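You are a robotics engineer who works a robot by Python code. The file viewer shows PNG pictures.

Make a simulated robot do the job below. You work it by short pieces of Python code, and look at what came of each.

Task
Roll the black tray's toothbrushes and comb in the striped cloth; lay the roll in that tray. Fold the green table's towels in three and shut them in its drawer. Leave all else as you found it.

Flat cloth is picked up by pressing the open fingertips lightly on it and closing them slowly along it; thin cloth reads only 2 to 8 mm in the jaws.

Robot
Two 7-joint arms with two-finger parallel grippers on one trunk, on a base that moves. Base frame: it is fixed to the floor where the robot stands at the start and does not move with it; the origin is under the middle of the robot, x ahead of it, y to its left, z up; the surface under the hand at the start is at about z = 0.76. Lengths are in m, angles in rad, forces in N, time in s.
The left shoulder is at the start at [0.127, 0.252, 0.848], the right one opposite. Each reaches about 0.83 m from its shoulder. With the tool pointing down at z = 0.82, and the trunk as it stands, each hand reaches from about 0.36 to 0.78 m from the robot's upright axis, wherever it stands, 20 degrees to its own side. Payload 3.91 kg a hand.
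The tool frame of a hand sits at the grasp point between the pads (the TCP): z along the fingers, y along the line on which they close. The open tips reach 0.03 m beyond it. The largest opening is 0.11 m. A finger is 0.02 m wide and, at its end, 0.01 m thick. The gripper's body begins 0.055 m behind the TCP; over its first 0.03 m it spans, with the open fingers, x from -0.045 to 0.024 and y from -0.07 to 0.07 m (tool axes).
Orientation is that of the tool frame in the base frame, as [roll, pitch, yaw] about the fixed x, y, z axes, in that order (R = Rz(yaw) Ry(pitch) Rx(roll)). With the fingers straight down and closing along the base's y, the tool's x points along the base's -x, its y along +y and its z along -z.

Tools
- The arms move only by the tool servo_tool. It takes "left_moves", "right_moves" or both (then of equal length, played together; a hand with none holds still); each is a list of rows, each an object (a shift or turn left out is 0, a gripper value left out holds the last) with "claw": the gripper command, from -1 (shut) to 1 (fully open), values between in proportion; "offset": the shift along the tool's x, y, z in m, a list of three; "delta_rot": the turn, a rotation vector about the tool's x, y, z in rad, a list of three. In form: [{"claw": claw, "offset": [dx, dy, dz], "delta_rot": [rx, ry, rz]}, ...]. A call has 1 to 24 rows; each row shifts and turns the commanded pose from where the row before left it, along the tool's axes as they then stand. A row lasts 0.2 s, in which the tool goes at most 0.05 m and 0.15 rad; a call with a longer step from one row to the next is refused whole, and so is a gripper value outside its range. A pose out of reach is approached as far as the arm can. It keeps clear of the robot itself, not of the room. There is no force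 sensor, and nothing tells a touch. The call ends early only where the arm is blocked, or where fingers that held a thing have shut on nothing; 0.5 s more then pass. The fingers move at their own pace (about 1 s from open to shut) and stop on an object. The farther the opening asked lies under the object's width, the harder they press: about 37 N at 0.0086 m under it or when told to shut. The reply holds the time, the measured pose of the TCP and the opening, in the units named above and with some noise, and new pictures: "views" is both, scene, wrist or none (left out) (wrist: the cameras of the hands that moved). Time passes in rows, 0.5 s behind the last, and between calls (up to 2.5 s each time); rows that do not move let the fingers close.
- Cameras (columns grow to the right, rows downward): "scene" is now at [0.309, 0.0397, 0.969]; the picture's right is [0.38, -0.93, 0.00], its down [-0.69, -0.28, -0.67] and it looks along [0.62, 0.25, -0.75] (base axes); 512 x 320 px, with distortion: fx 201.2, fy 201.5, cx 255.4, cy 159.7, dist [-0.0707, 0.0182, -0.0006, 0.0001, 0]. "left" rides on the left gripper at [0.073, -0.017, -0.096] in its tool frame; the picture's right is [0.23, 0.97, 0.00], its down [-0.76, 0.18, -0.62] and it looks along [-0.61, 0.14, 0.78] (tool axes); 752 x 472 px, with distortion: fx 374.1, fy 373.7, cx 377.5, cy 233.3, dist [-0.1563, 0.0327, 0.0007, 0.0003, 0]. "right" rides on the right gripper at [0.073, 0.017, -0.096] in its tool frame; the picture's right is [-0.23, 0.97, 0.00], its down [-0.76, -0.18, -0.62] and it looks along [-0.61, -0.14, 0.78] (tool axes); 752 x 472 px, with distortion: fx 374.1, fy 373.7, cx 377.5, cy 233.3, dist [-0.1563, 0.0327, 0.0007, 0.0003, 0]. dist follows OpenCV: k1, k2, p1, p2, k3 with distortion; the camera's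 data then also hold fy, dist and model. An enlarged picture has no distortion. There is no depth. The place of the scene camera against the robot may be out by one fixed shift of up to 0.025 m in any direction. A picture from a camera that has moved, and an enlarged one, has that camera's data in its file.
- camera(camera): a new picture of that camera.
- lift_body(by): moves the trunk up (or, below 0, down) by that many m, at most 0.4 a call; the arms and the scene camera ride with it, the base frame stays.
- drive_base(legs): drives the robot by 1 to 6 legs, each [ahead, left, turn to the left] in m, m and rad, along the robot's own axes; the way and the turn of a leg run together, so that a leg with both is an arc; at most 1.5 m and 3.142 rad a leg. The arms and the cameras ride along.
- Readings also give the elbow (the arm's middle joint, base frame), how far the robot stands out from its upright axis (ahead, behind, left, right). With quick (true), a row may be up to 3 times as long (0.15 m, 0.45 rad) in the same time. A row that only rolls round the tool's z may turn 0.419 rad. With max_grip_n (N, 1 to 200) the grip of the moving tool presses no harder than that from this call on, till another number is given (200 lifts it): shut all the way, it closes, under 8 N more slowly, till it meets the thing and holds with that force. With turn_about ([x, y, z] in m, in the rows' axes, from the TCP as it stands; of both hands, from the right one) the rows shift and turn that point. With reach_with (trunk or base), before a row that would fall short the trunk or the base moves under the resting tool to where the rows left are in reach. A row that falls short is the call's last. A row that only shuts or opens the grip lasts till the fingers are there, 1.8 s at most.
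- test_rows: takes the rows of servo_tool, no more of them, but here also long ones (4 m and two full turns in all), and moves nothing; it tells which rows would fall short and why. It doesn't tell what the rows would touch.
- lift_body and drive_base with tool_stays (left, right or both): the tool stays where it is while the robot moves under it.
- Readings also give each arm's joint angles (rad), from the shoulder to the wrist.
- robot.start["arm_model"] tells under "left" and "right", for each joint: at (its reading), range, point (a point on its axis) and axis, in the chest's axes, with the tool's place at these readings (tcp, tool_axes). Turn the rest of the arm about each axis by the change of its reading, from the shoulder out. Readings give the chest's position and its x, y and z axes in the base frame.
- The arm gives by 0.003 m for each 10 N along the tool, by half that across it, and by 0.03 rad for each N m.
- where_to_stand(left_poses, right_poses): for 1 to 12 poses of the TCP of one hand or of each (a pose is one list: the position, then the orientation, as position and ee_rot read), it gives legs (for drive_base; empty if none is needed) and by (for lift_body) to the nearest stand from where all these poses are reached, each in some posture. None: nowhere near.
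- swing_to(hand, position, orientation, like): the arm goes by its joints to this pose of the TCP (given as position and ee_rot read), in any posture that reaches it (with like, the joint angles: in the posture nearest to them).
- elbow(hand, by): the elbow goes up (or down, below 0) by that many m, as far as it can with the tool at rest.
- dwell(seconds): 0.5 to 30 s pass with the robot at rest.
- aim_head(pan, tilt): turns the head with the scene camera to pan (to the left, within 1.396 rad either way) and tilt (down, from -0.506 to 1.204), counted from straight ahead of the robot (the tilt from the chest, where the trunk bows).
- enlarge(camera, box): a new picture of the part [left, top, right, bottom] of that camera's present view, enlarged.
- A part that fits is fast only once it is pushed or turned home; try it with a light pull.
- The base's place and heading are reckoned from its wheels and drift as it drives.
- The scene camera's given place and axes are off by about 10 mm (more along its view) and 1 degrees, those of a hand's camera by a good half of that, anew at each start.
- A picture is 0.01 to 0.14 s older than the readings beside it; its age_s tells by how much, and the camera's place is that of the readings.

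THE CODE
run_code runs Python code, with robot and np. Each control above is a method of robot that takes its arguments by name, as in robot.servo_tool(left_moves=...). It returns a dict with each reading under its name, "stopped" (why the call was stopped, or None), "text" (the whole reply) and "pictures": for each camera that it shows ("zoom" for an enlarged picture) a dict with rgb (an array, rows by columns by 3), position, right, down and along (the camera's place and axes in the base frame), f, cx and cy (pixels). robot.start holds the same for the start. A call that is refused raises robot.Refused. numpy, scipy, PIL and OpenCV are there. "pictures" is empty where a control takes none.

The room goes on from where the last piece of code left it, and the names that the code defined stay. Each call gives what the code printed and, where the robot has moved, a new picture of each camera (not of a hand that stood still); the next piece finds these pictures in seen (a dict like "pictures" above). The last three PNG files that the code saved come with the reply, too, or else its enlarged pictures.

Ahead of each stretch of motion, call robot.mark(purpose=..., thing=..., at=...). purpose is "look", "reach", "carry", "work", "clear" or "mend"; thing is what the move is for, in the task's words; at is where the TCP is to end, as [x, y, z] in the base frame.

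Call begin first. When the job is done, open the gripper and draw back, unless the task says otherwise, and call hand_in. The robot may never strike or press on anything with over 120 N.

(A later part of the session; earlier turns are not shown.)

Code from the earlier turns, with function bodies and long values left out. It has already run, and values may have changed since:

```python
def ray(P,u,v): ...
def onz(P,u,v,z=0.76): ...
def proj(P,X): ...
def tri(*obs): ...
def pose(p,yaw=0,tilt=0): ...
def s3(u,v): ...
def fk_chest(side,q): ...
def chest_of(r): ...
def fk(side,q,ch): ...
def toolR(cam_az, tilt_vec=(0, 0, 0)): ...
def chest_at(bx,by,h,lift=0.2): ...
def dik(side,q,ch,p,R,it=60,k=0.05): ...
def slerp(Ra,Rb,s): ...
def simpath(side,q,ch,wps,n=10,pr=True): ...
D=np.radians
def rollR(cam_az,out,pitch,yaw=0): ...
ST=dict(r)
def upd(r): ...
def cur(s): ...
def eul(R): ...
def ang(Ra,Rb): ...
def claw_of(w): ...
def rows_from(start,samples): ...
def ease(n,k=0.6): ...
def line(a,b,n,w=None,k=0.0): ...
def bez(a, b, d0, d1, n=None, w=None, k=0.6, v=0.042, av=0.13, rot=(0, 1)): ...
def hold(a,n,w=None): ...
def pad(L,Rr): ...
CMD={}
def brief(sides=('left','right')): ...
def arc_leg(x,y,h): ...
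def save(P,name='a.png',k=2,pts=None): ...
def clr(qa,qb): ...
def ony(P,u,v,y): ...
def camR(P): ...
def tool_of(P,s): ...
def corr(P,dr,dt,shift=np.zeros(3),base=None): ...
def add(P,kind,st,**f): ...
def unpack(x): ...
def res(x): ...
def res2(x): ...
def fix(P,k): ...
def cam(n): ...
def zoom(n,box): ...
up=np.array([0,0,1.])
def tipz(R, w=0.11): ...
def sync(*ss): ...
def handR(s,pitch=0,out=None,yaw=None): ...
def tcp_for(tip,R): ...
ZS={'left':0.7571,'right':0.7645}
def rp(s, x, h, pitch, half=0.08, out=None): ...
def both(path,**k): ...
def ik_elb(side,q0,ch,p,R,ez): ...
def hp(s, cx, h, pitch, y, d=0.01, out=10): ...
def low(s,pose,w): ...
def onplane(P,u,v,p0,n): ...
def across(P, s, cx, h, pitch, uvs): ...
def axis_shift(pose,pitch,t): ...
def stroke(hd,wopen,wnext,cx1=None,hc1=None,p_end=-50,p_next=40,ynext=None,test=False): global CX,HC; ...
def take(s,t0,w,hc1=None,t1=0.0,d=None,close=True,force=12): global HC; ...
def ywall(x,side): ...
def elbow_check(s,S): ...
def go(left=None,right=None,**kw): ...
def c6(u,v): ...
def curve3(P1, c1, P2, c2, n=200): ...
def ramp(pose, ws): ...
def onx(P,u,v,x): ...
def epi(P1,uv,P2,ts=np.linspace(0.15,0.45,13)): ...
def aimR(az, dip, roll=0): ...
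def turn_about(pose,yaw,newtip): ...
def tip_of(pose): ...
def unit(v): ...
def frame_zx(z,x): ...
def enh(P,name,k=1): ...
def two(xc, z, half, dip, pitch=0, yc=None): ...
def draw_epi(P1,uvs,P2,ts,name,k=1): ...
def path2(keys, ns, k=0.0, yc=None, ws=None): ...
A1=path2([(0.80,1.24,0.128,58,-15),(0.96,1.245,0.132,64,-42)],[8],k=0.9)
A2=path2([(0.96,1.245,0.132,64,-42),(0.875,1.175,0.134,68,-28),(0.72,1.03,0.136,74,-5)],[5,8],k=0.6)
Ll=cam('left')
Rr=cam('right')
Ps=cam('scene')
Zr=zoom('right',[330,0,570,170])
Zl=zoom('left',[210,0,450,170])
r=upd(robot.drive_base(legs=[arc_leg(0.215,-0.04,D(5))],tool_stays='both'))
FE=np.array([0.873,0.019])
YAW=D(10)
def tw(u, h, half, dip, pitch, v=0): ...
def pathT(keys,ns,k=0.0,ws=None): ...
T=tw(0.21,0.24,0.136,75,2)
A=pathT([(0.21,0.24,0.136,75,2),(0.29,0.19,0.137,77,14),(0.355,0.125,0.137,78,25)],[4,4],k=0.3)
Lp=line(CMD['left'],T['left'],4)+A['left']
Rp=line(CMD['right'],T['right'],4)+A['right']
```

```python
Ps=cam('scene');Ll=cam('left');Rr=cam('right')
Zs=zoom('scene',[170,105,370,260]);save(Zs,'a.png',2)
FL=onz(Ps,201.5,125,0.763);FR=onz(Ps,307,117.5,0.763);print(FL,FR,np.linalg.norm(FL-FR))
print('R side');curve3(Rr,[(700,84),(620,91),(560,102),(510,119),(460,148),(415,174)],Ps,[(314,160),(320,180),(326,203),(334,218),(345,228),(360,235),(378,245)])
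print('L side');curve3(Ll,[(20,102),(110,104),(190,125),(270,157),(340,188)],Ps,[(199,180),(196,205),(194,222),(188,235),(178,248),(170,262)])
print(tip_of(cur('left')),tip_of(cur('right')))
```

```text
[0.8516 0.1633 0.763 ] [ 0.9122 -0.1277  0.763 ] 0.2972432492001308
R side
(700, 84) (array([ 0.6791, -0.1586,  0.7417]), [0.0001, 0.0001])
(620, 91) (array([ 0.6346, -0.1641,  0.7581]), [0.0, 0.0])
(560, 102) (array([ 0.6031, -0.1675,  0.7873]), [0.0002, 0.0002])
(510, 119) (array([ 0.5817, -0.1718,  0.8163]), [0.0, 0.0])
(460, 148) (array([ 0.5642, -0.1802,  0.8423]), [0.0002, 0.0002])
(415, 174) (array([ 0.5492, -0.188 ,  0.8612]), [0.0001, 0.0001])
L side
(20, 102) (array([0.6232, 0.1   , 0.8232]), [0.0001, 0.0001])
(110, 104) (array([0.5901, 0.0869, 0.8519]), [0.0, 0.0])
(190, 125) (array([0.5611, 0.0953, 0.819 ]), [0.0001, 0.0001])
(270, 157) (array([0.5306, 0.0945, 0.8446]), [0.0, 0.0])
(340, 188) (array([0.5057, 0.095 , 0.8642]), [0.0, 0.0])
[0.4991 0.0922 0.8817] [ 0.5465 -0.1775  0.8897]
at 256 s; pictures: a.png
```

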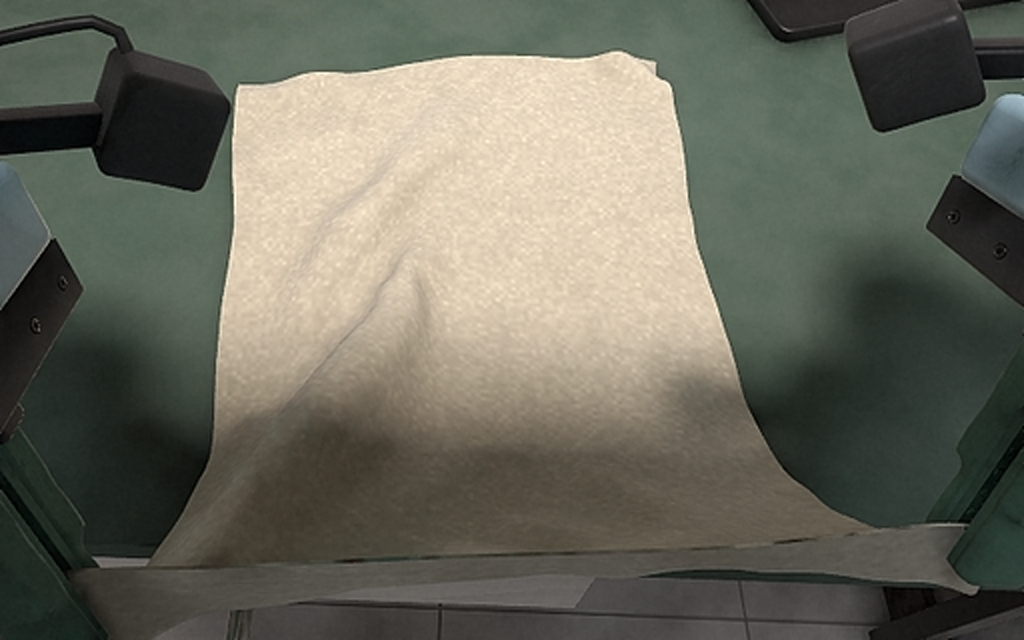

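```python
FE=np.array([0.885,0.018]);YAW=D(10.5)
robot.mark(purpose='work',thing='cream towel, first fold',at=list(tw(0.172,0.014,0.137,76,30)['right'][0]))
for pe in(38,30,24):
    A=pathT([(0.365,0.125,0.137,78,25),(0.305,0.135,0.137,78,24),(0.25,0.118,0.137,78,25),(0.203,0.075,0.137,77,pe-3),(0.176,0.032,0.137,76,pe),(0.172,0.015,0.137,76,pe)],[3,3,3,3,2],k=0.4)
    if go(A['left'],A['right'],test=True): break
else: raise SystemExit
print(pe);go(A['left'],A['right'])
Zs=zoom('scene',[160,105,380,260]);save(Zs,'a.png',2)
```

```text
left wall clearance 0.062 end q [ 1.86  0.49 -1.44  1.29 -1.14  1.7  -0.58] elbow [0.56 0.37 0.97]
right wall clearance 0.031 end q [ 2.07  0.41 -1.79  1.08 -0.95  1.74 -0.93] elbow [ 0.64 -0.36  1.02]
every row is in reach
38
t 258.7
  l [0.7074 0.1319 0.7946] z [-0.54 -0.35 -0.77] open 0.0020 q [ 1.81  0.48 -1.36  1.29 -1.2   1.74 -0.56] elb [0.56 0.37 0.96]
  r [ 0.7602 -0.1519  0.8022] z [-0.63  0.13 -0.77] open 0.0020 q [ 2.04  0.41 -1.74  1.08 -0.99  1.76 -0.92] elb [ 0.64 -0.36  1.02]
   lag l [ 0.0002  0.0001 -0.0004] 0.005
   lag r [ 0.0004  0.     -0.0002] 0.004
at 259 s; pictures: scene, right, left, a.png
```

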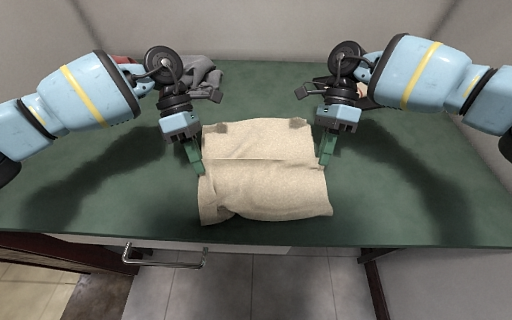

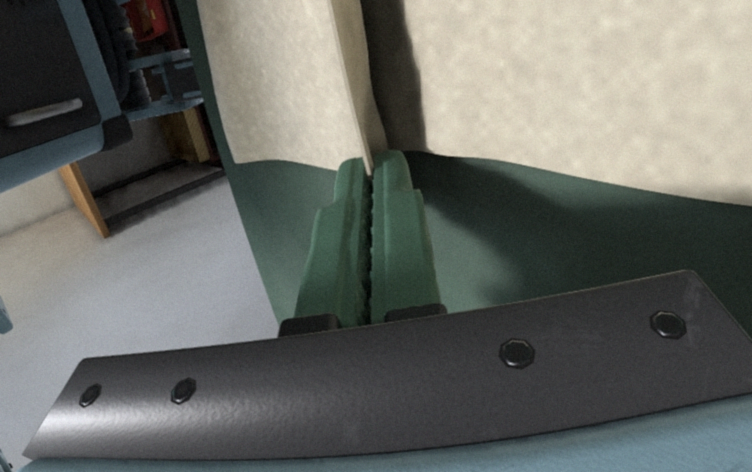

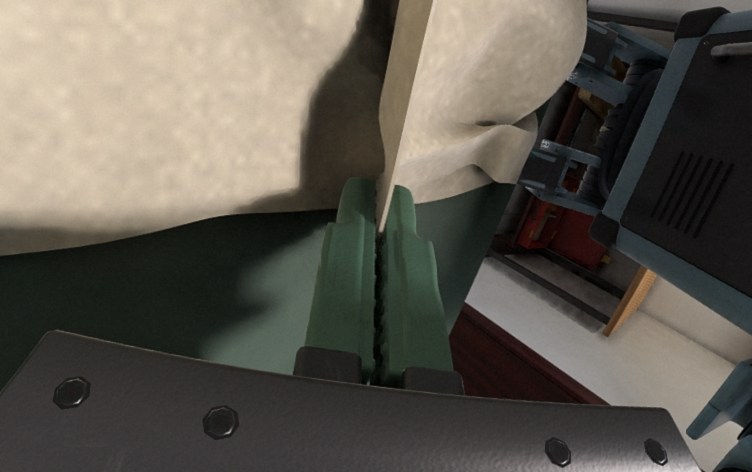

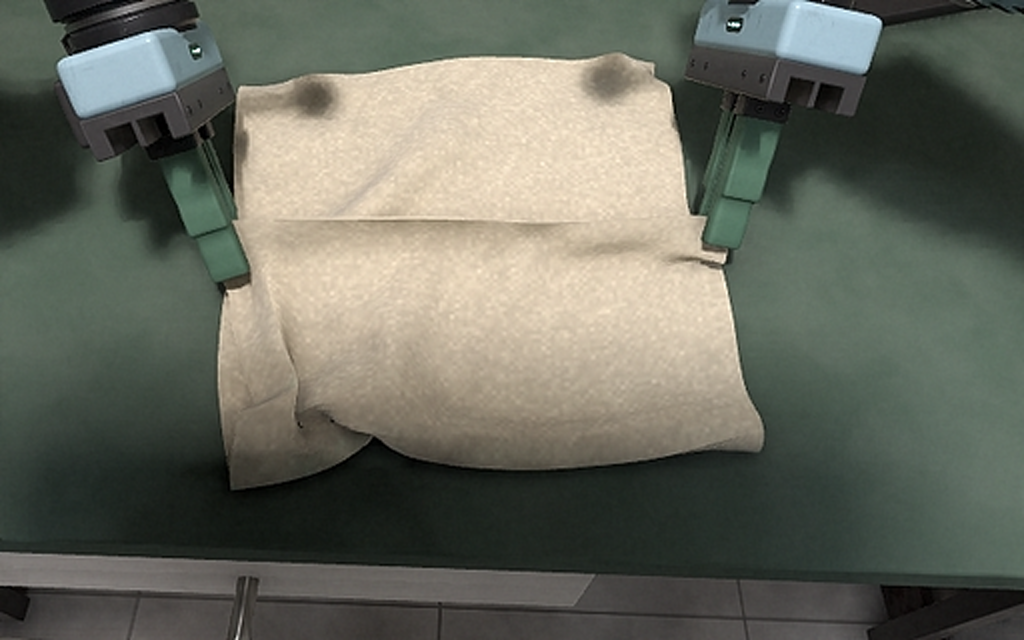

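```python
def uv_of(X): d=np.array(X[:2])-FE;return round(float(-d@[np.cos(YAW),np.sin(YAW)]),3),round(float(d@[-np.sin(YAW),np.cos(YAW)]),3)
print('fold',[uv_of(onz(Zs,u/2,v/2,0.772)) for u,v in((232,488),(375,437),(520,469),(762,448))],'edge',uv_of(onz(Zs,240,110,0.79)))
print('far',[uv_of(onz(Zs,u/2,v/2,0.764)) for u,v in((238,86),(310,73),(400,66),(490,56),(590,58),(655,62))])
robot.mark(purpose='clear',thing='cream towel',at=list(tw(0.08,0.07,0.125,76,10)['right'][0]))
A=pathT([(0.172,0.015,0.137,76,38),(0.170,0.018,0.137,76,38),(0.166,0.021,0.139,76,38),(0.145,0.042,0.146,76,32),(0.10,0.066,0.14,76,14),(0.06,0.062,0.128,76,2)],[2,1,2,3,3],ws=0.02)
if go(A['left'],A['right'],test=True): go(A['left'],A['right'])
Zs=zoom('scene',[160,105,380,260]);save(Zs,'a.png',2)
```

```text
fold [(0.286, 0.13), (0.267, 0.061), (0.289, -0.009), (0.289, -0.129)] edge (0.152, -0.004)
far [(0.008, 0.146), (-0.001, 0.097), (-0.003, 0.034), (-0.008, -0.03), (-0.001, -0.1), (0.007, -0.145)]
left wall clearance 0.118 end q [ 2.01  0.52 -1.42  1.41 -1.54  1.45 -0.6 ] elbow [0.56 0.38 1.02]
right wall clearance 0.148 end q [ 2.2   0.46 -1.72  1.22 -1.26  1.36 -0.95] elbow [ 0.64 -0.38  1.07]
every row is in reach
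t 261.3
  l [0.8032 0.1406 0.848 ] z [ 0.01 -0.24 -0.97] open 0.0198 q [ 1.98  0.51 -1.38  1.4  -1.56  1.48 -0.6 ] elb [0.56 0.38 1.01]
  r [ 0.8526 -0.1253  0.856 ] z [-0.08  0.23 -0.97] open 0.0198 q [ 2.2   0.46 -1.71  1.21 -1.26  1.37 -0.95] elb [ 0.64 -0.38  1.06]
   lag l [ 0.0008  0.0004 -0.0002] 0.004
   lag r [0.0009 0.0004 0.0004] 0.005
at 261 s; pictures: scene, right, left, a.png
```

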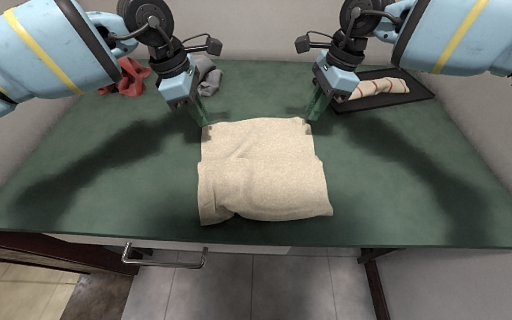

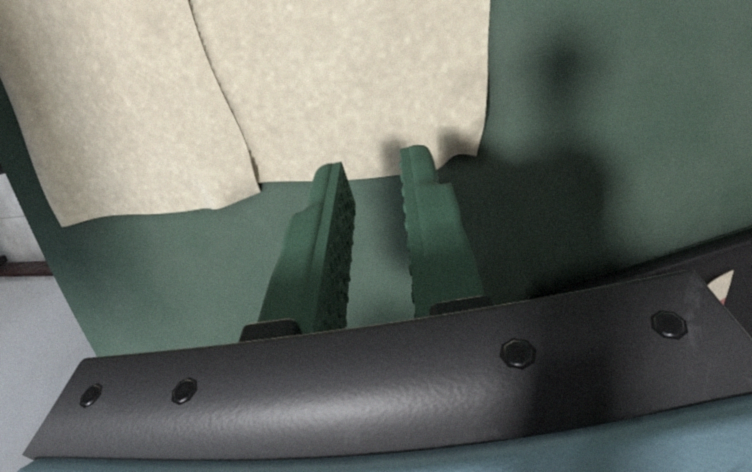

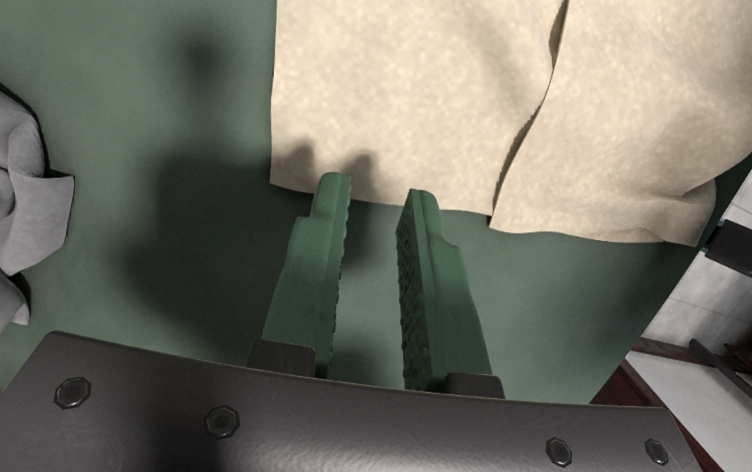

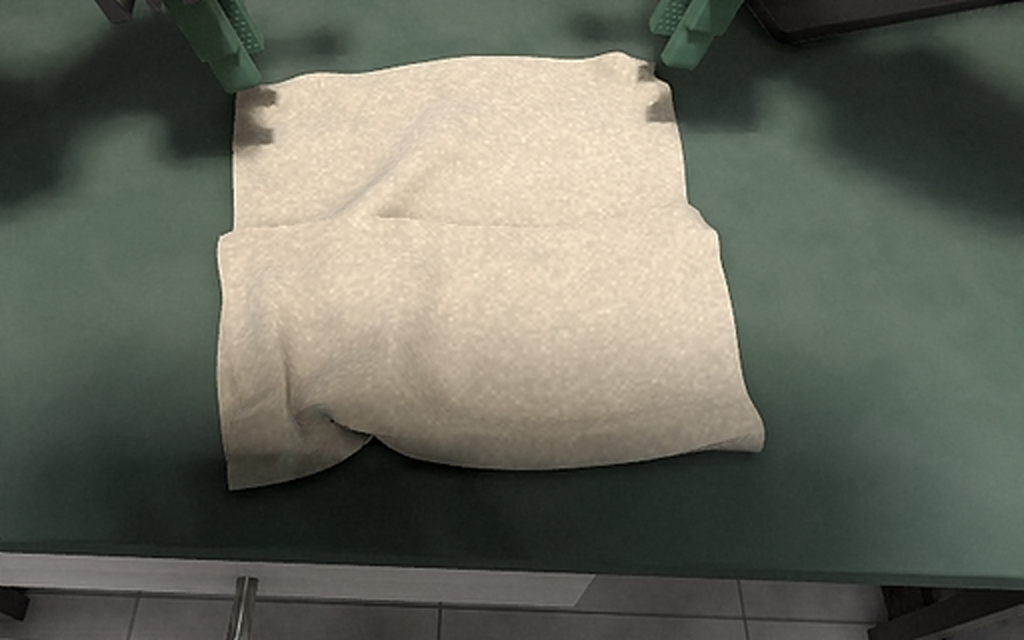

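```python
Ll=cam('left');Rr=cam('right')
cl=[uv_of(onz(Ll,*uv,0.758)) for uv in((270,183),(271,140),(272,90),(490,226))];cr=[uv_of(onz(Rr,*uv,0.766)) for uv in((478,155),(485,120),(488,70),(260,190))];print(cl,cr)
def one(s,u,v,h,dip,pitch):
    c=FE-u*np.array([np.cos(YAW),np.sin(YAW)])+v*np.array([-np.sin(YAW),np.cos(YAW)]);R=handR(s,D(pitch),D(90-dip))
    return tcp_for([c[0],c[1],ZS[s]+h],R),R
PIN={'left':(cl[1][0]+0.026,cl[0][1]-0.022),'right':(cr[1][0]+0.026,cr[0][1]+0.022)};print(PIN)
robot.mark(purpose='reach',thing='cream towel, far corners',at=list(one('right',*PIN['right'],0,80,0)[0]))
S={}
for s in PIN:
    g=one(s,*PIN[s],0.0008,80,0);a=(g[0]+up*0.012,g[1])
    S[s]=bez(CMD[s],a,np.array([0.01,0,0]),up*0.03,n=4,w=0.04,k=0.3)+line(a,g,3)
if go(**S,test=True): go(**S)
```

```text
[(0.012, 0.149), (0.01, 0.126), (0.007, 0.102), (0.139, 0.151)] [(0.015, -0.143), (0.009, -0.125), (0.004, -0.101), (0.139, -0.139)]
{'left': (0.036, 0.127), 'right': (0.034999999999999996, -0.121)}
left wall clearance 0.133 end q [ 1.93  0.43 -1.46  1.27 -1.65  1.4  -0.66] elbow [0.57 0.36 0.99]
right wall clearance 0.164 end q [ 2.11  0.35 -1.75  1.07 -1.36  1.29 -0.99] elbow [ 0.65 -0.34  1.04]
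every row is in reach
t 263.1
  l [0.8256 0.1414 0.7876] z [ 0.03 -0.17 -0.99] open 0.0398 q [ 1.92  0.43 -1.44  1.26 -1.66  1.41 -0.67] elb [0.57 0.36 0.99]
  r [ 0.8741 -0.1125  0.7965] z [-0.03  0.17 -0.98] open 0.0398 q [ 2.11  0.35 -1.75  1.06 -1.35  1.29 -0.99] elb [ 0.65 -0.34  1.04]
   lag l [ 0.0001 -0.      0.0002] 0.004
   lag r [ 0.0005 -0.      0.0017] 0.003
at 263 s; pictures: scene, right, left
```

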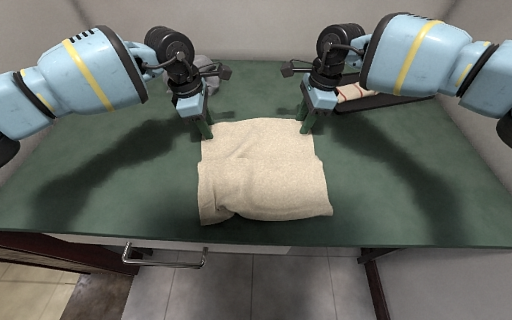

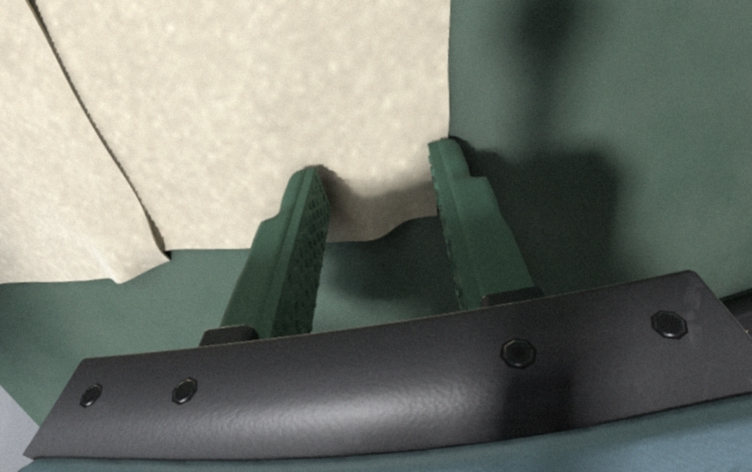

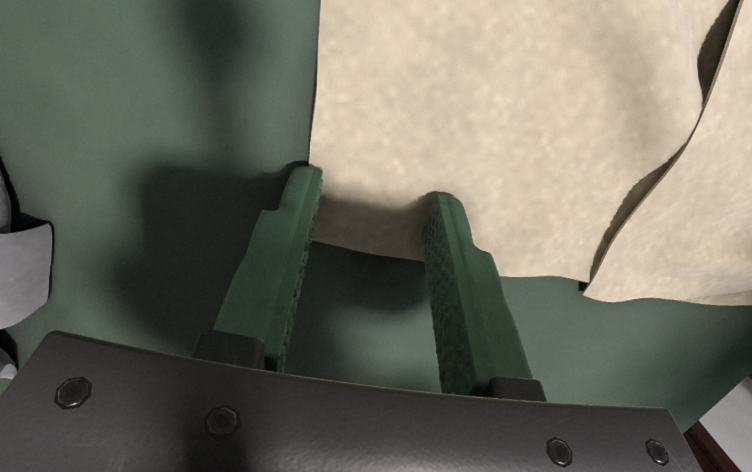

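```python
robot.mark(purpose='work',thing='cream towel, second fold',at=list(one('right',0.24,-0.121,0.03,78,-35)[0]))
ax=np.array([np.cos(YAW),np.sin(YAW),0])
S={}
for s,dz in(('left',-0.0025),('right',-0.0004)):
    p,R=CMD[s];p=p+up*dz
    S[s]=[(p,R,None)]+[(p-ax*0.002*(i+1),R,w) for i,w in enumerate((0.033,0.026,0.019,0.012,0.0))]+[(p-ax*0.01,R,0.0)]
go(**S,max_grip_n=200)
```

```text
t 265.0
  l [0.8176 0.1399 0.7874] z [ 0.04 -0.17 -0.98] open 0.0024 q [ 1.92  0.45 -1.44  1.32 -1.68  1.4  -0.63] elb [0.57 0.36 0.99]
  r [ 0.8651 -0.1139  0.7964] z [-0.02  0.18 -0.98] open 0.0022 q [ 2.13  0.38 -1.78  1.14 -1.35  1.26 -0.95] elb [ 0.65 -0.35  1.04]
   lag l [0.0019 0.0003 0.0025] 0.009
   lag r [0.0013 0.0004 0.002 ] 0.010
at 265 s; pictures: scene, right, left
```

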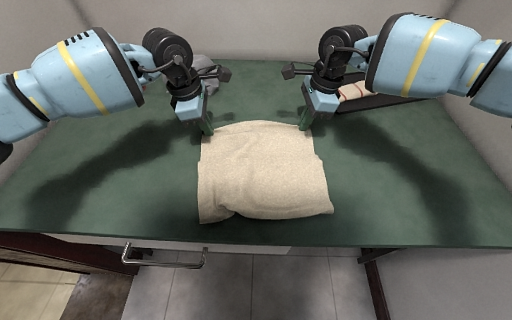

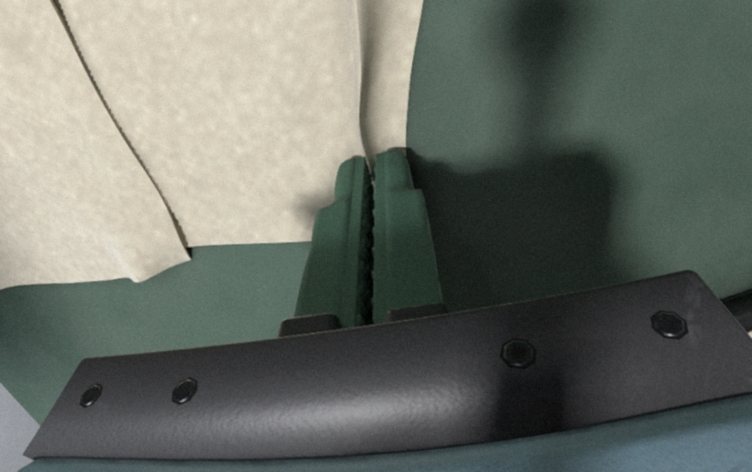

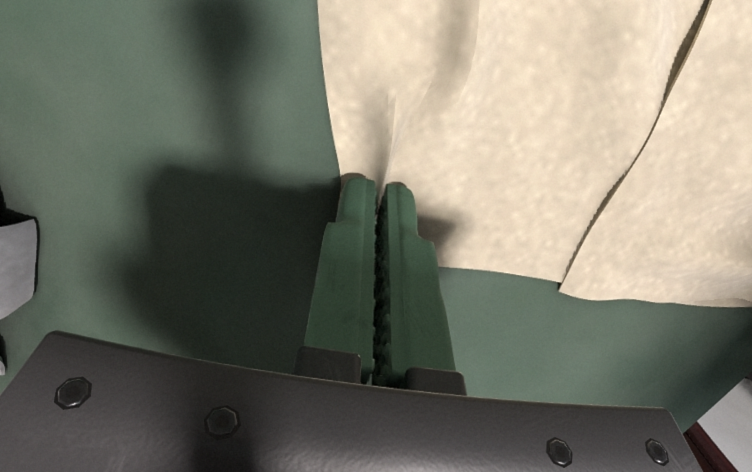

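```python
def pathV(keys,ns,V,k=0.0,ws=None):
    from scipy.interpolate import PchipInterpolator
    t=np.r_[0,np.cumsum(ns)];f=PchipInterpolator(t,np.array(keys,float));o={'left':[],'right':[]}
    for u in ease(int(t[-1]),k)*t[-1]:
        uu,h,dv,dip,pt=f(u)
        for s,sg in(('left',1),('right',-1)): o[s].append(one(s,uu,V[s]+sg*dv,h,dip,pt)+(ws,))
    return o
V={s:PIN[s][1] for s in PIN}
A=pathV([(0.045,0.0,0,80,0),(0.056,0.038,0,80,-4),(0.092,0.074,0.001,79,-12),(0.14,0.086,0.002,78,-21),(0.19,0.068,0.002,78,-31),(0.217,0.038,0.002,78,-38),(0.222,0.022,0.002,78,-38)],[3,2,2,2,3,2],V,k=0.3)
if go(**A,test=True): go(**A)
Zs=zoom('scene',[160,105,380,260]);save(Zs,'a.png',2)
```

```text
left wall clearance 0.062 end q [ 1.86  0.7  -1.72  2.47 -2.66  1.54  0.27] elbow [0.52 0.43 0.97]
right wall clearance 0.023 end q [ 2.1   0.93 -1.91  2.45 -2.58  1.13  0.06] elbow [ 0.56 -0.51  1.03]
TOO NEAR THE WALL
at 265 s; pictures: a.png
```

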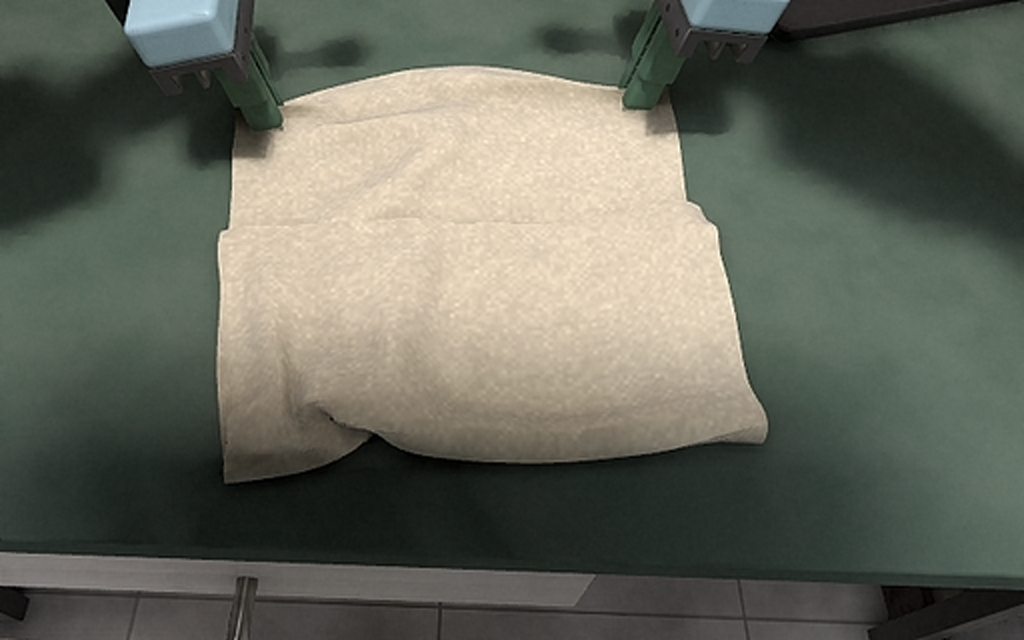

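```python
A=pathV([(0.045,0.0,0,80,0),(0.056,0.038,0,81,-4),(0.092,0.074,0.001,82,-12),(0.14,0.086,0.002,83,-21),(0.19,0.068,0.002,84,-30),(0.217,0.038,0.002,84,-35),(0.222,0.022,0.002,84,-35)],[3,2,2,2,3,2],V,k=0.3)
if go(**A,test=True): go(**A)
Zs=zoom('scene',[160,105,380,260]);save(Zs,'a.png',2)
```

```text
left wall clearance 0.082 end q [ 1.95  0.61 -1.76  2.42 -2.51  1.62  0.34] elbow [0.54 0.41 0.99]
right wall clearance 0.048 end q [ 2.18  0.82 -1.96  2.43 -2.47  1.24  0.12] elbow [ 0.59 -0.49  1.05]
every row is in reach
t 268.2
  l [0.6264 0.1045 0.8033] z [ 0.58  0.   -0.82] open 0.0024 q [ 1.91  0.61 -1.72  2.42 -2.52  1.64  0.31] elb [0.54 0.41 0.98]
  r [ 0.6727 -0.1492  0.8111] z [ 0.54  0.21 -0.82] open 0.0022 q [ 2.21  0.81 -1.99  2.43 -2.47  1.23  0.14] elb [ 0.59 -0.48  1.06]
   lag l [ 0.0006  0.0002 -0.0002] 0.004
   lag r [-0.0002  0.0004  0.0002] 0.003
at 268 s; pictures: scene, right, left, a.png
```

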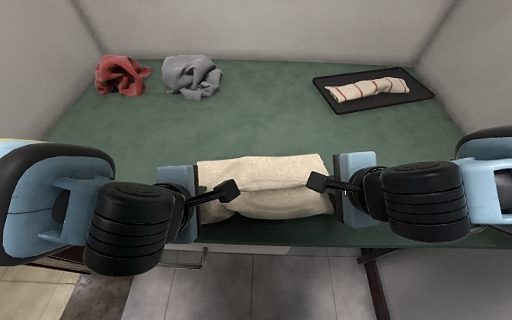

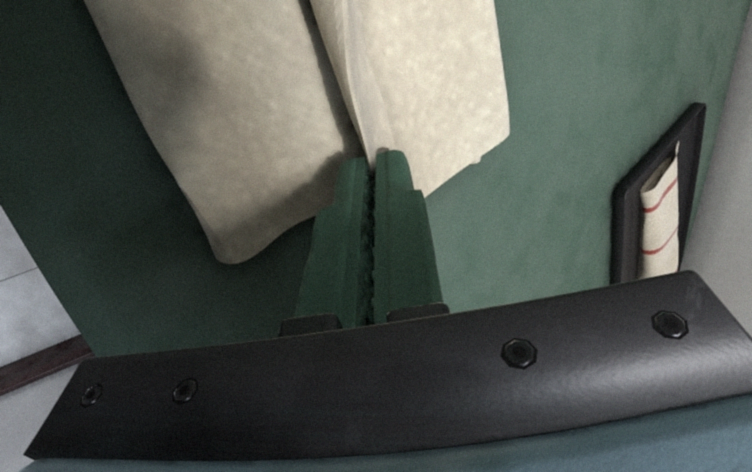

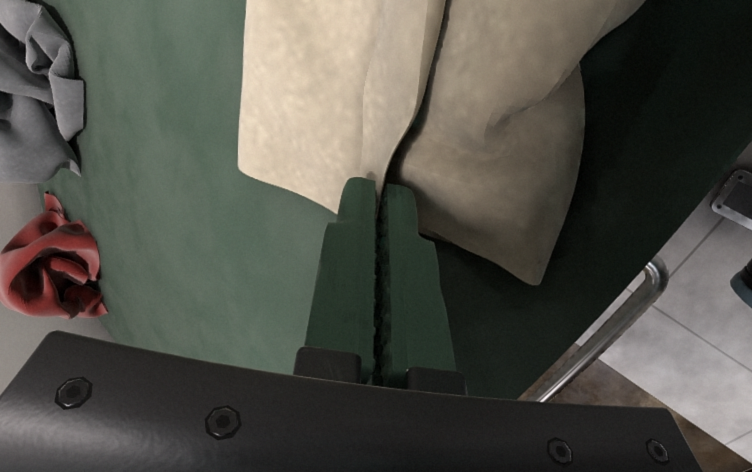

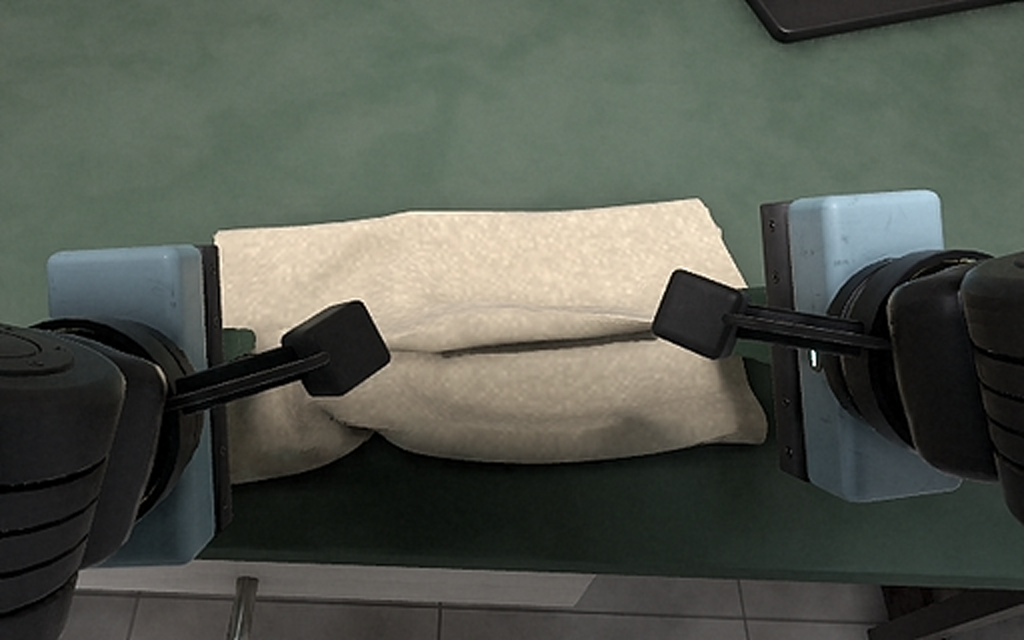

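```python
robot.mark(purpose='clear',thing='cream towel',at=list(one('right',0.24,-0.14,0.09,84,-10)[0]))
A=pathV([(0.222,0.022,0.002,84,-35),(0.223,0.023,0.002,84,-35),(0.226,0.024,0.002,84,-34),(0.245,0.028,0.002,85,-27),(0.262,0.05,0.004,86,-18),(0.255,0.09,0.012,86,-5)],[2,1,2,2,3],V,ws=0.02)
if go(**A,test=True): go(**A)
Zs=zoom('scene',[160,125,380,260]);save(Zs,'a.png',2)
```

```text
left wall clearance 0.082 end q [ 2.07  0.66 -1.45  2.26 -1.66  1.61  0.12] elbow [0.54 0.42 1.04]
right wall clearance 0.048 end q [ 2.4   0.8  -1.79  2.22 -1.52  1.35 -0.27] elbow [ 0.58 -0.48  1.11]
every row is in reach
t 271.4
  l [0.6064 0.1099 0.8767] z [ 0.1  -0.06 -0.99] open 0.0196 q [ 2.01  0.65 -1.39  2.26 -1.68  1.65  0.11] elb [0.54 0.42 1.02]
  r [ 0.6571 -0.1613  0.8847] z [ 0.07  0.09 -0.99] open 0.0202 q [ 2.42  0.79 -1.82  2.21 -1.51  1.32 -0.27] elb [ 0.58 -0.48  1.12]
   lag l [ 0.0004  0.0001 -0.0002] 0.002
   lag r [0.0008 0.0005 0.0004] 0.003
at 271 s; pictures: scene, right, left, a.png
```

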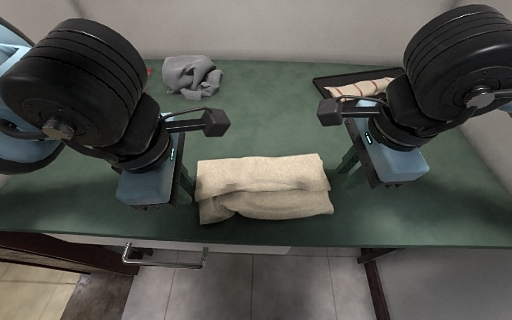

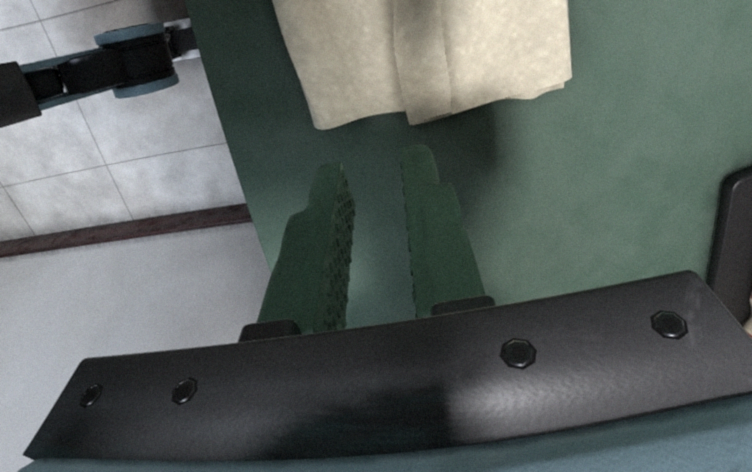

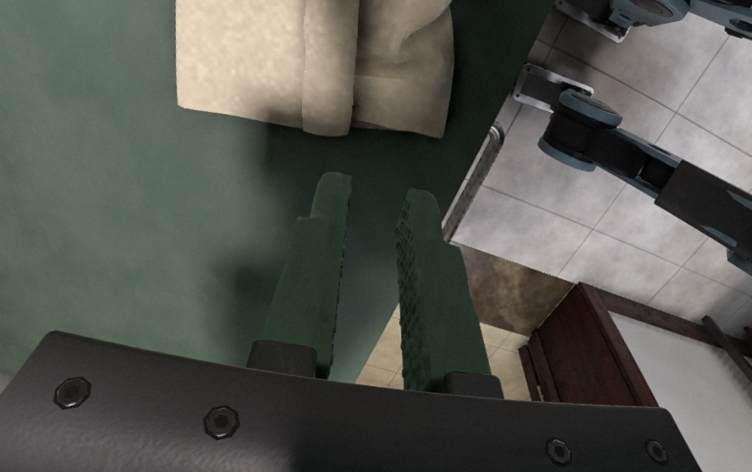

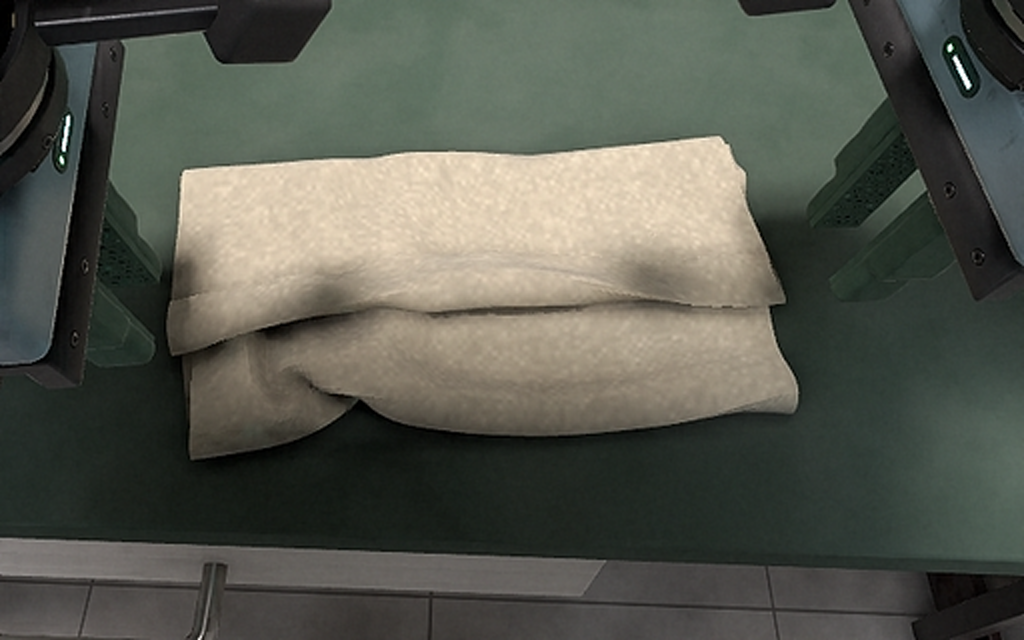

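```python
Zr=zoom('right',[270,0,600,150]);enh(Zr,'a.png');Zl=zoom('left',[160,0,480,160]);enh(Zl,'b.png')
Ll=cam('left');Rr=cam('right')
def show(n,t): print(n,uv_of(t[0]),'z %.4f'%t[0][2],t[1])
show('L hem corner',tri((Ll,303,131),(Zs,84.5,151)))
show('L hem fold',tri((Ll,349,134),(Zs,86,177)))
show('L far fold',tri((Ll,179,106),(Zs,91,86)))
show('L near fold',tri((Ll,443,137),(Zs,95,229)))
show('R hem fold',tri((Rr,410,125),(Zs,392,151)))
show('R far fold',tri((Rr,571,77),(Zs,360,68)))
show('R near fold',tri((Rr,317,129),(Zs,398,203)))
Z2s=zoom('scene',[225,165,315,225]);enh(Z2s,'c.png',2)
```

```text
L hem corner (0.209, 0.147) z 0.7721 [0.0008, 0.0008]
L hem fold (0.234, 0.144) z 0.7686 [0.001, 0.001]
L far fold (0.142, 0.144) z 0.7818 [0.0008, 0.0008]
L near fold (0.284, 0.132) z 0.7726 [0.001, 0.001]
R hem fold (0.232, -0.145) z 0.7689 [0.0008, 0.0008]
R far fold (0.138, -0.135) z 0.7790 [0.0004, 0.0004]
R near fold (0.285, -0.132) z 0.7741 [0.0008, 0.0008]
at 271 s; pictures: a.png, b.png, c.png
```

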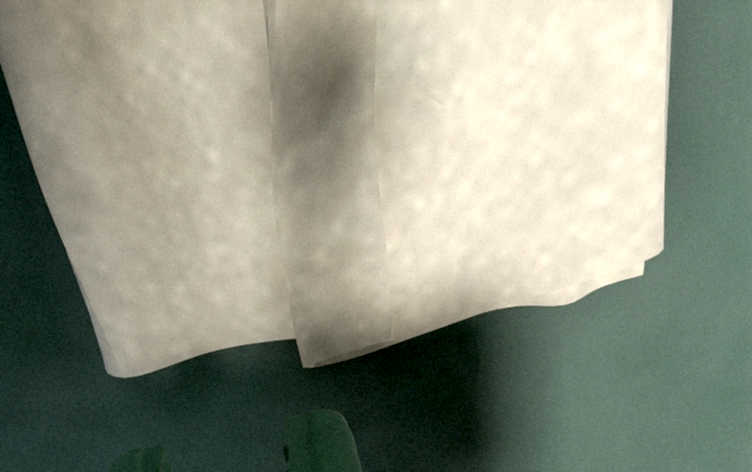

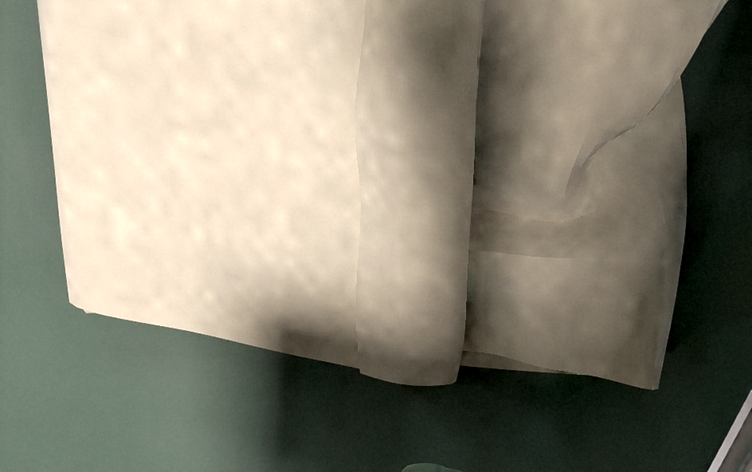

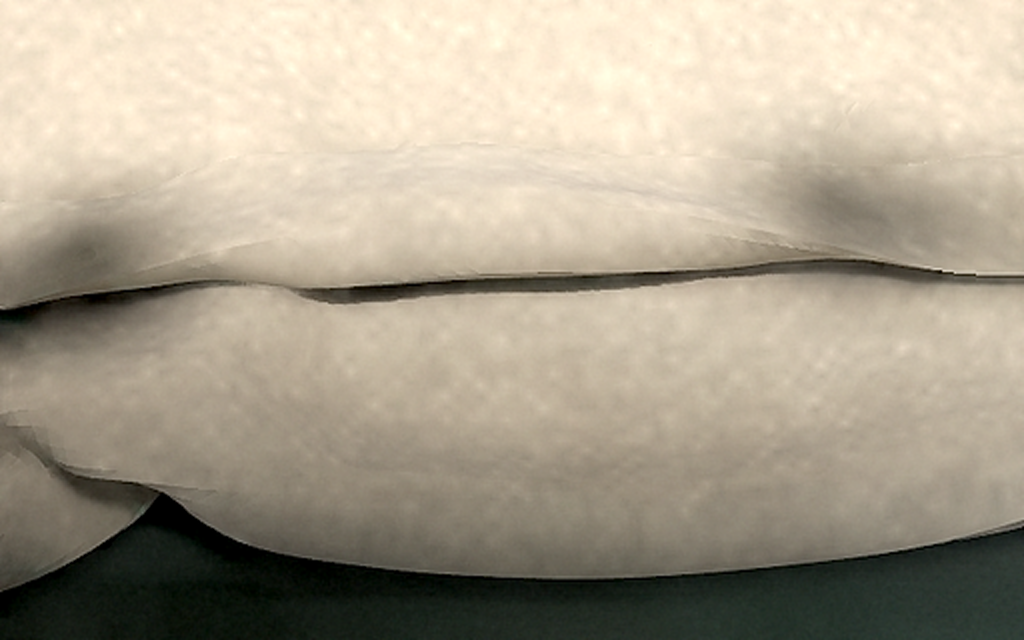

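```python
for z in(0.772,0.78):
    print(z,'scene',[uv_of(onz(Z2s,u/2,v/2,z)) for u,v in((10,201),(130,193),(230,158),(470,143),(700,158),(870,166),(1020,154))])
    print('  L',[uv_of(onz(Zl,u,v,z-0.004)) for u,v in((360,370),(360,220),(357,120),(366,5))],'R',[uv_of(onz(Zr,u,v,z+0.003)) for u,v in((390,340),(383,200),(375,100),(378,5))])
```

```text
0.772 scene [(0.199, 0.089), (0.2, 0.065), (0.193, 0.044), (0.194, -0.007), (0.201, -0.054), (0.206, -0.089), (0.206, -0.121)]
  L [(0.209, 0.147), (0.205, 0.111), (0.202, 0.091), (0.201, 0.07)] R [(0.209, -0.142), (0.206, -0.107), (0.205, -0.086), (0.202, -0.069)]
0.78 scene [(0.204, 0.088), (0.204, 0.064), (0.198, 0.043), (0.198, -0.006), (0.206, -0.052), (0.21, -0.087), (0.21, -0.118)]
  L [(0.211, 0.144), (0.207, 0.11), (0.204, 0.09), (0.203, 0.07)] R [(0.21, -0.139), (0.208, -0.106), (0.207, -0.085), (0.204, -0.069)]
at 271 s; pictures: none, as the robot has not moved
```

```python
V2={'left':0.105,'right':-0.09}
robot.mark(purpose='mend',thing='cream towel, turned hem',at=list(one('right',0.206,-0.09,0.008,88,0)[0]))
S={}
for s in V2:
    g=one(s,0.2055,V2[s],0.0075,84,0);a=(g[0]+up*0.022,g[1])
    S[s]=bez(CMD[s],a,np.array([0.01,0,0]),up*0.03,n=5,w=0.0,k=0.3)+line(a,g,4,k=0.4)
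if go(**S,test=True): go(**S)
```

```text
left wall clearance 0.088 end q [ 1.9   0.56 -1.51  1.96 -1.78  1.48 -0.08] elbow [0.55 0.4  0.98]
right wall clearance 0.065 end q [ 2.21  0.6  -1.85  1.91 -1.56  1.23 -0.36] elbow [ 0.62 -0.42  1.07]
every row is in reach
t 273.6
  l [0.6637 0.0869 0.7943] z [ 0.02 -0.1  -0.99] open 0.0000 q [ 1.88  0.56 -1.48  1.96 -1.78  1.5  -0.09] elb [0.55 0.39 0.98]
  r [ 0.6999 -0.1112  0.802 ] z [-0.02  0.11 -0.99] open 0.0000 q [ 2.24  0.59 -1.88  1.92 -1.54  1.2  -0.36] elb [ 0.62 -0.42  1.07]
   lag l [ 0.0005  0.     -0.0001] 0.004
   lag r [-0.     -0.0002  0.0002] 0.002
at 274 s; pictures: scene, right, left
```

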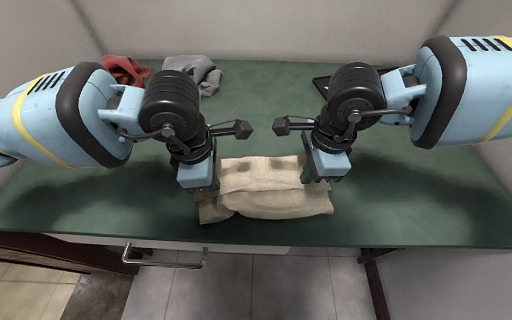

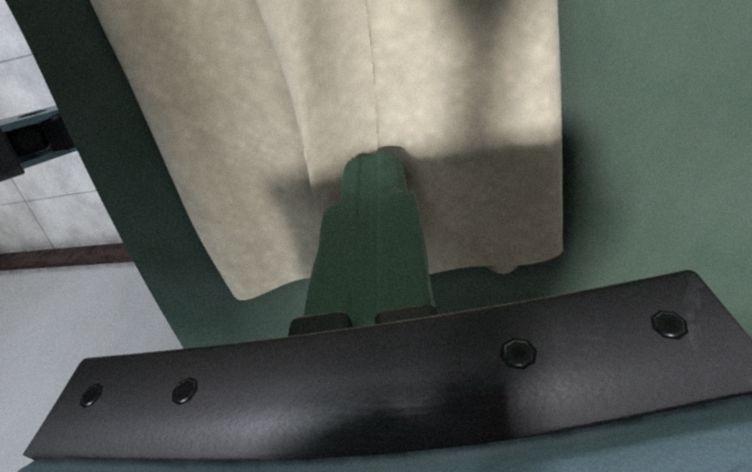

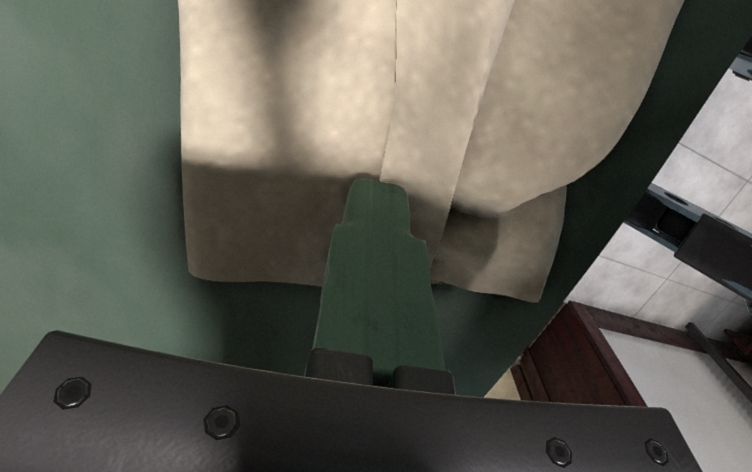

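```python
robot.mark(purpose='mend',thing='cream towel, turned hem',at=list(one('right',0.238,-0.09,0.005,84,0)[0]))
S={}
for s,u0 in(('left',0.2065),('right',0.2085)):
    S[s]=[one(s,u0,V2[s],0.0075,84,0)+(None,),one(s,u0,V2[s],0.005,84,0)+(None,)]
    for w in(0.012,0.02,0.028,0.036,0.044,0.052): S[s].append(one(s,u0+w/2,V2[s],0.005,84,0)+(w,))
go(**S,max_grip_n=200)
```

```text
t 275.5
  l [0.6371 0.0824 0.7923] z [ 0.02 -0.1  -0.99] open 0.0524 q [ 1.86  0.57 -1.49  2.05 -1.81  1.51 -0.01] elb [0.55 0.4  0.98]
  r [ 0.6716 -0.1165  0.799 ] z [-0.02  0.11 -0.99] open 0.0519 q [ 2.25  0.62 -1.91  2.03 -1.58  1.18 -0.28] elb [ 0.62 -0.43  1.08]
   lag l [0.0004 0.0004 0.0004] 0.002
   lag r [ 0.0002 -0.0002 -0.0003] 0.004
at 276 s; pictures: scene, right, left
```

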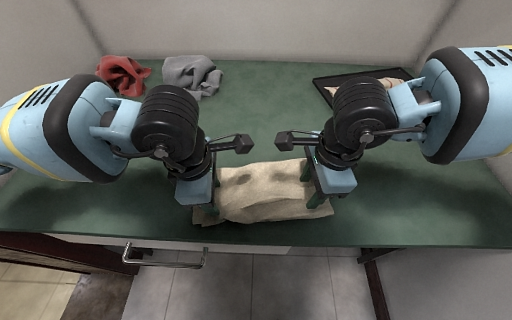

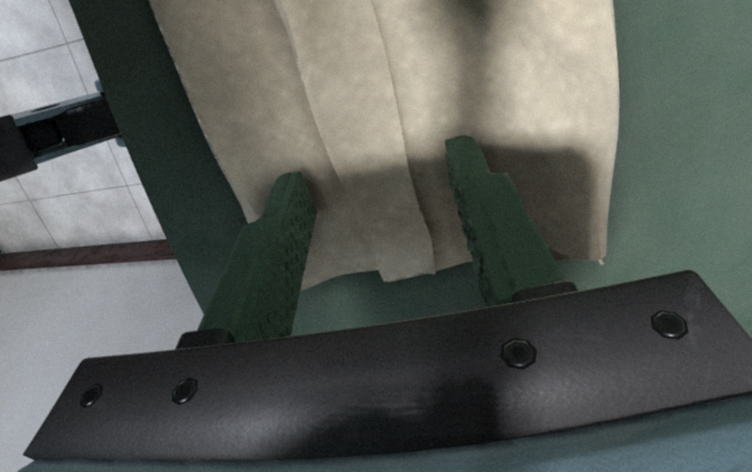

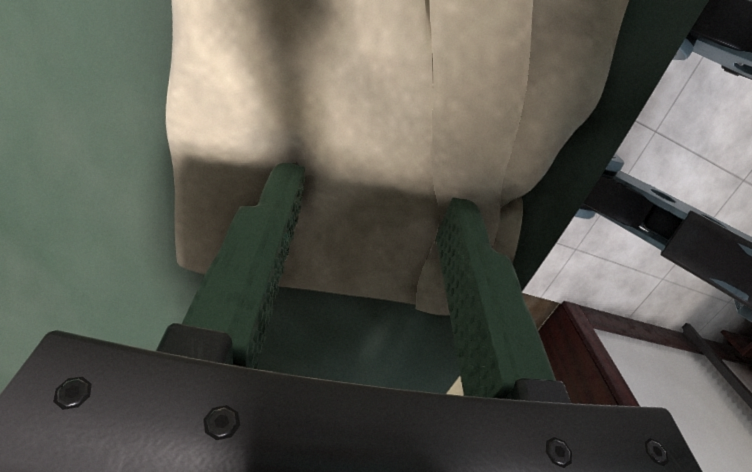

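```python
S={}
for s,v in(('left',0.14),('right',-0.135)):
    S[s]=bez(CMD[s],one(s,0.225,v,0.085,84,0),up*0.04,-up*0.02,n=5)
if go(**S,test=True): go(**S)
Zs=zoom('scene',[160,125,380,260]);save(Zs,'a.png',2)
```

```text
left wall clearance 0.078 end q [ 2.    0.67 -1.39  2.11 -1.61  1.6  -0.05] elbow [0.53 0.43 1.02]
right wall clearance 0.065 end q [ 2.38  0.76 -1.81  2.03 -1.41  1.33 -0.43] elbow [ 0.59 -0.47  1.11]
every row is in reach
t 277.0
  l [0.6376 0.1188 0.872 ] z [ 0.02 -0.1  -0.99] open 0.0526 q [ 1.98  0.67 -1.36  2.11 -1.62  1.62 -0.05] elb [0.53 0.43 1.01]
  r [ 0.6892 -0.1589  0.8788] z [-0.02  0.11 -0.99] open 0.0519 q [ 2.38  0.76 -1.81  2.04 -1.41  1.33 -0.43] elb [ 0.59 -0.47  1.11]
   lag l [-0.0001  0.0011  0.0001] 0.003
   lag r [ 0.0003 -0.0001 -0.0005] 0.004
at 277 s; pictures: scene, right, left, a.png
```

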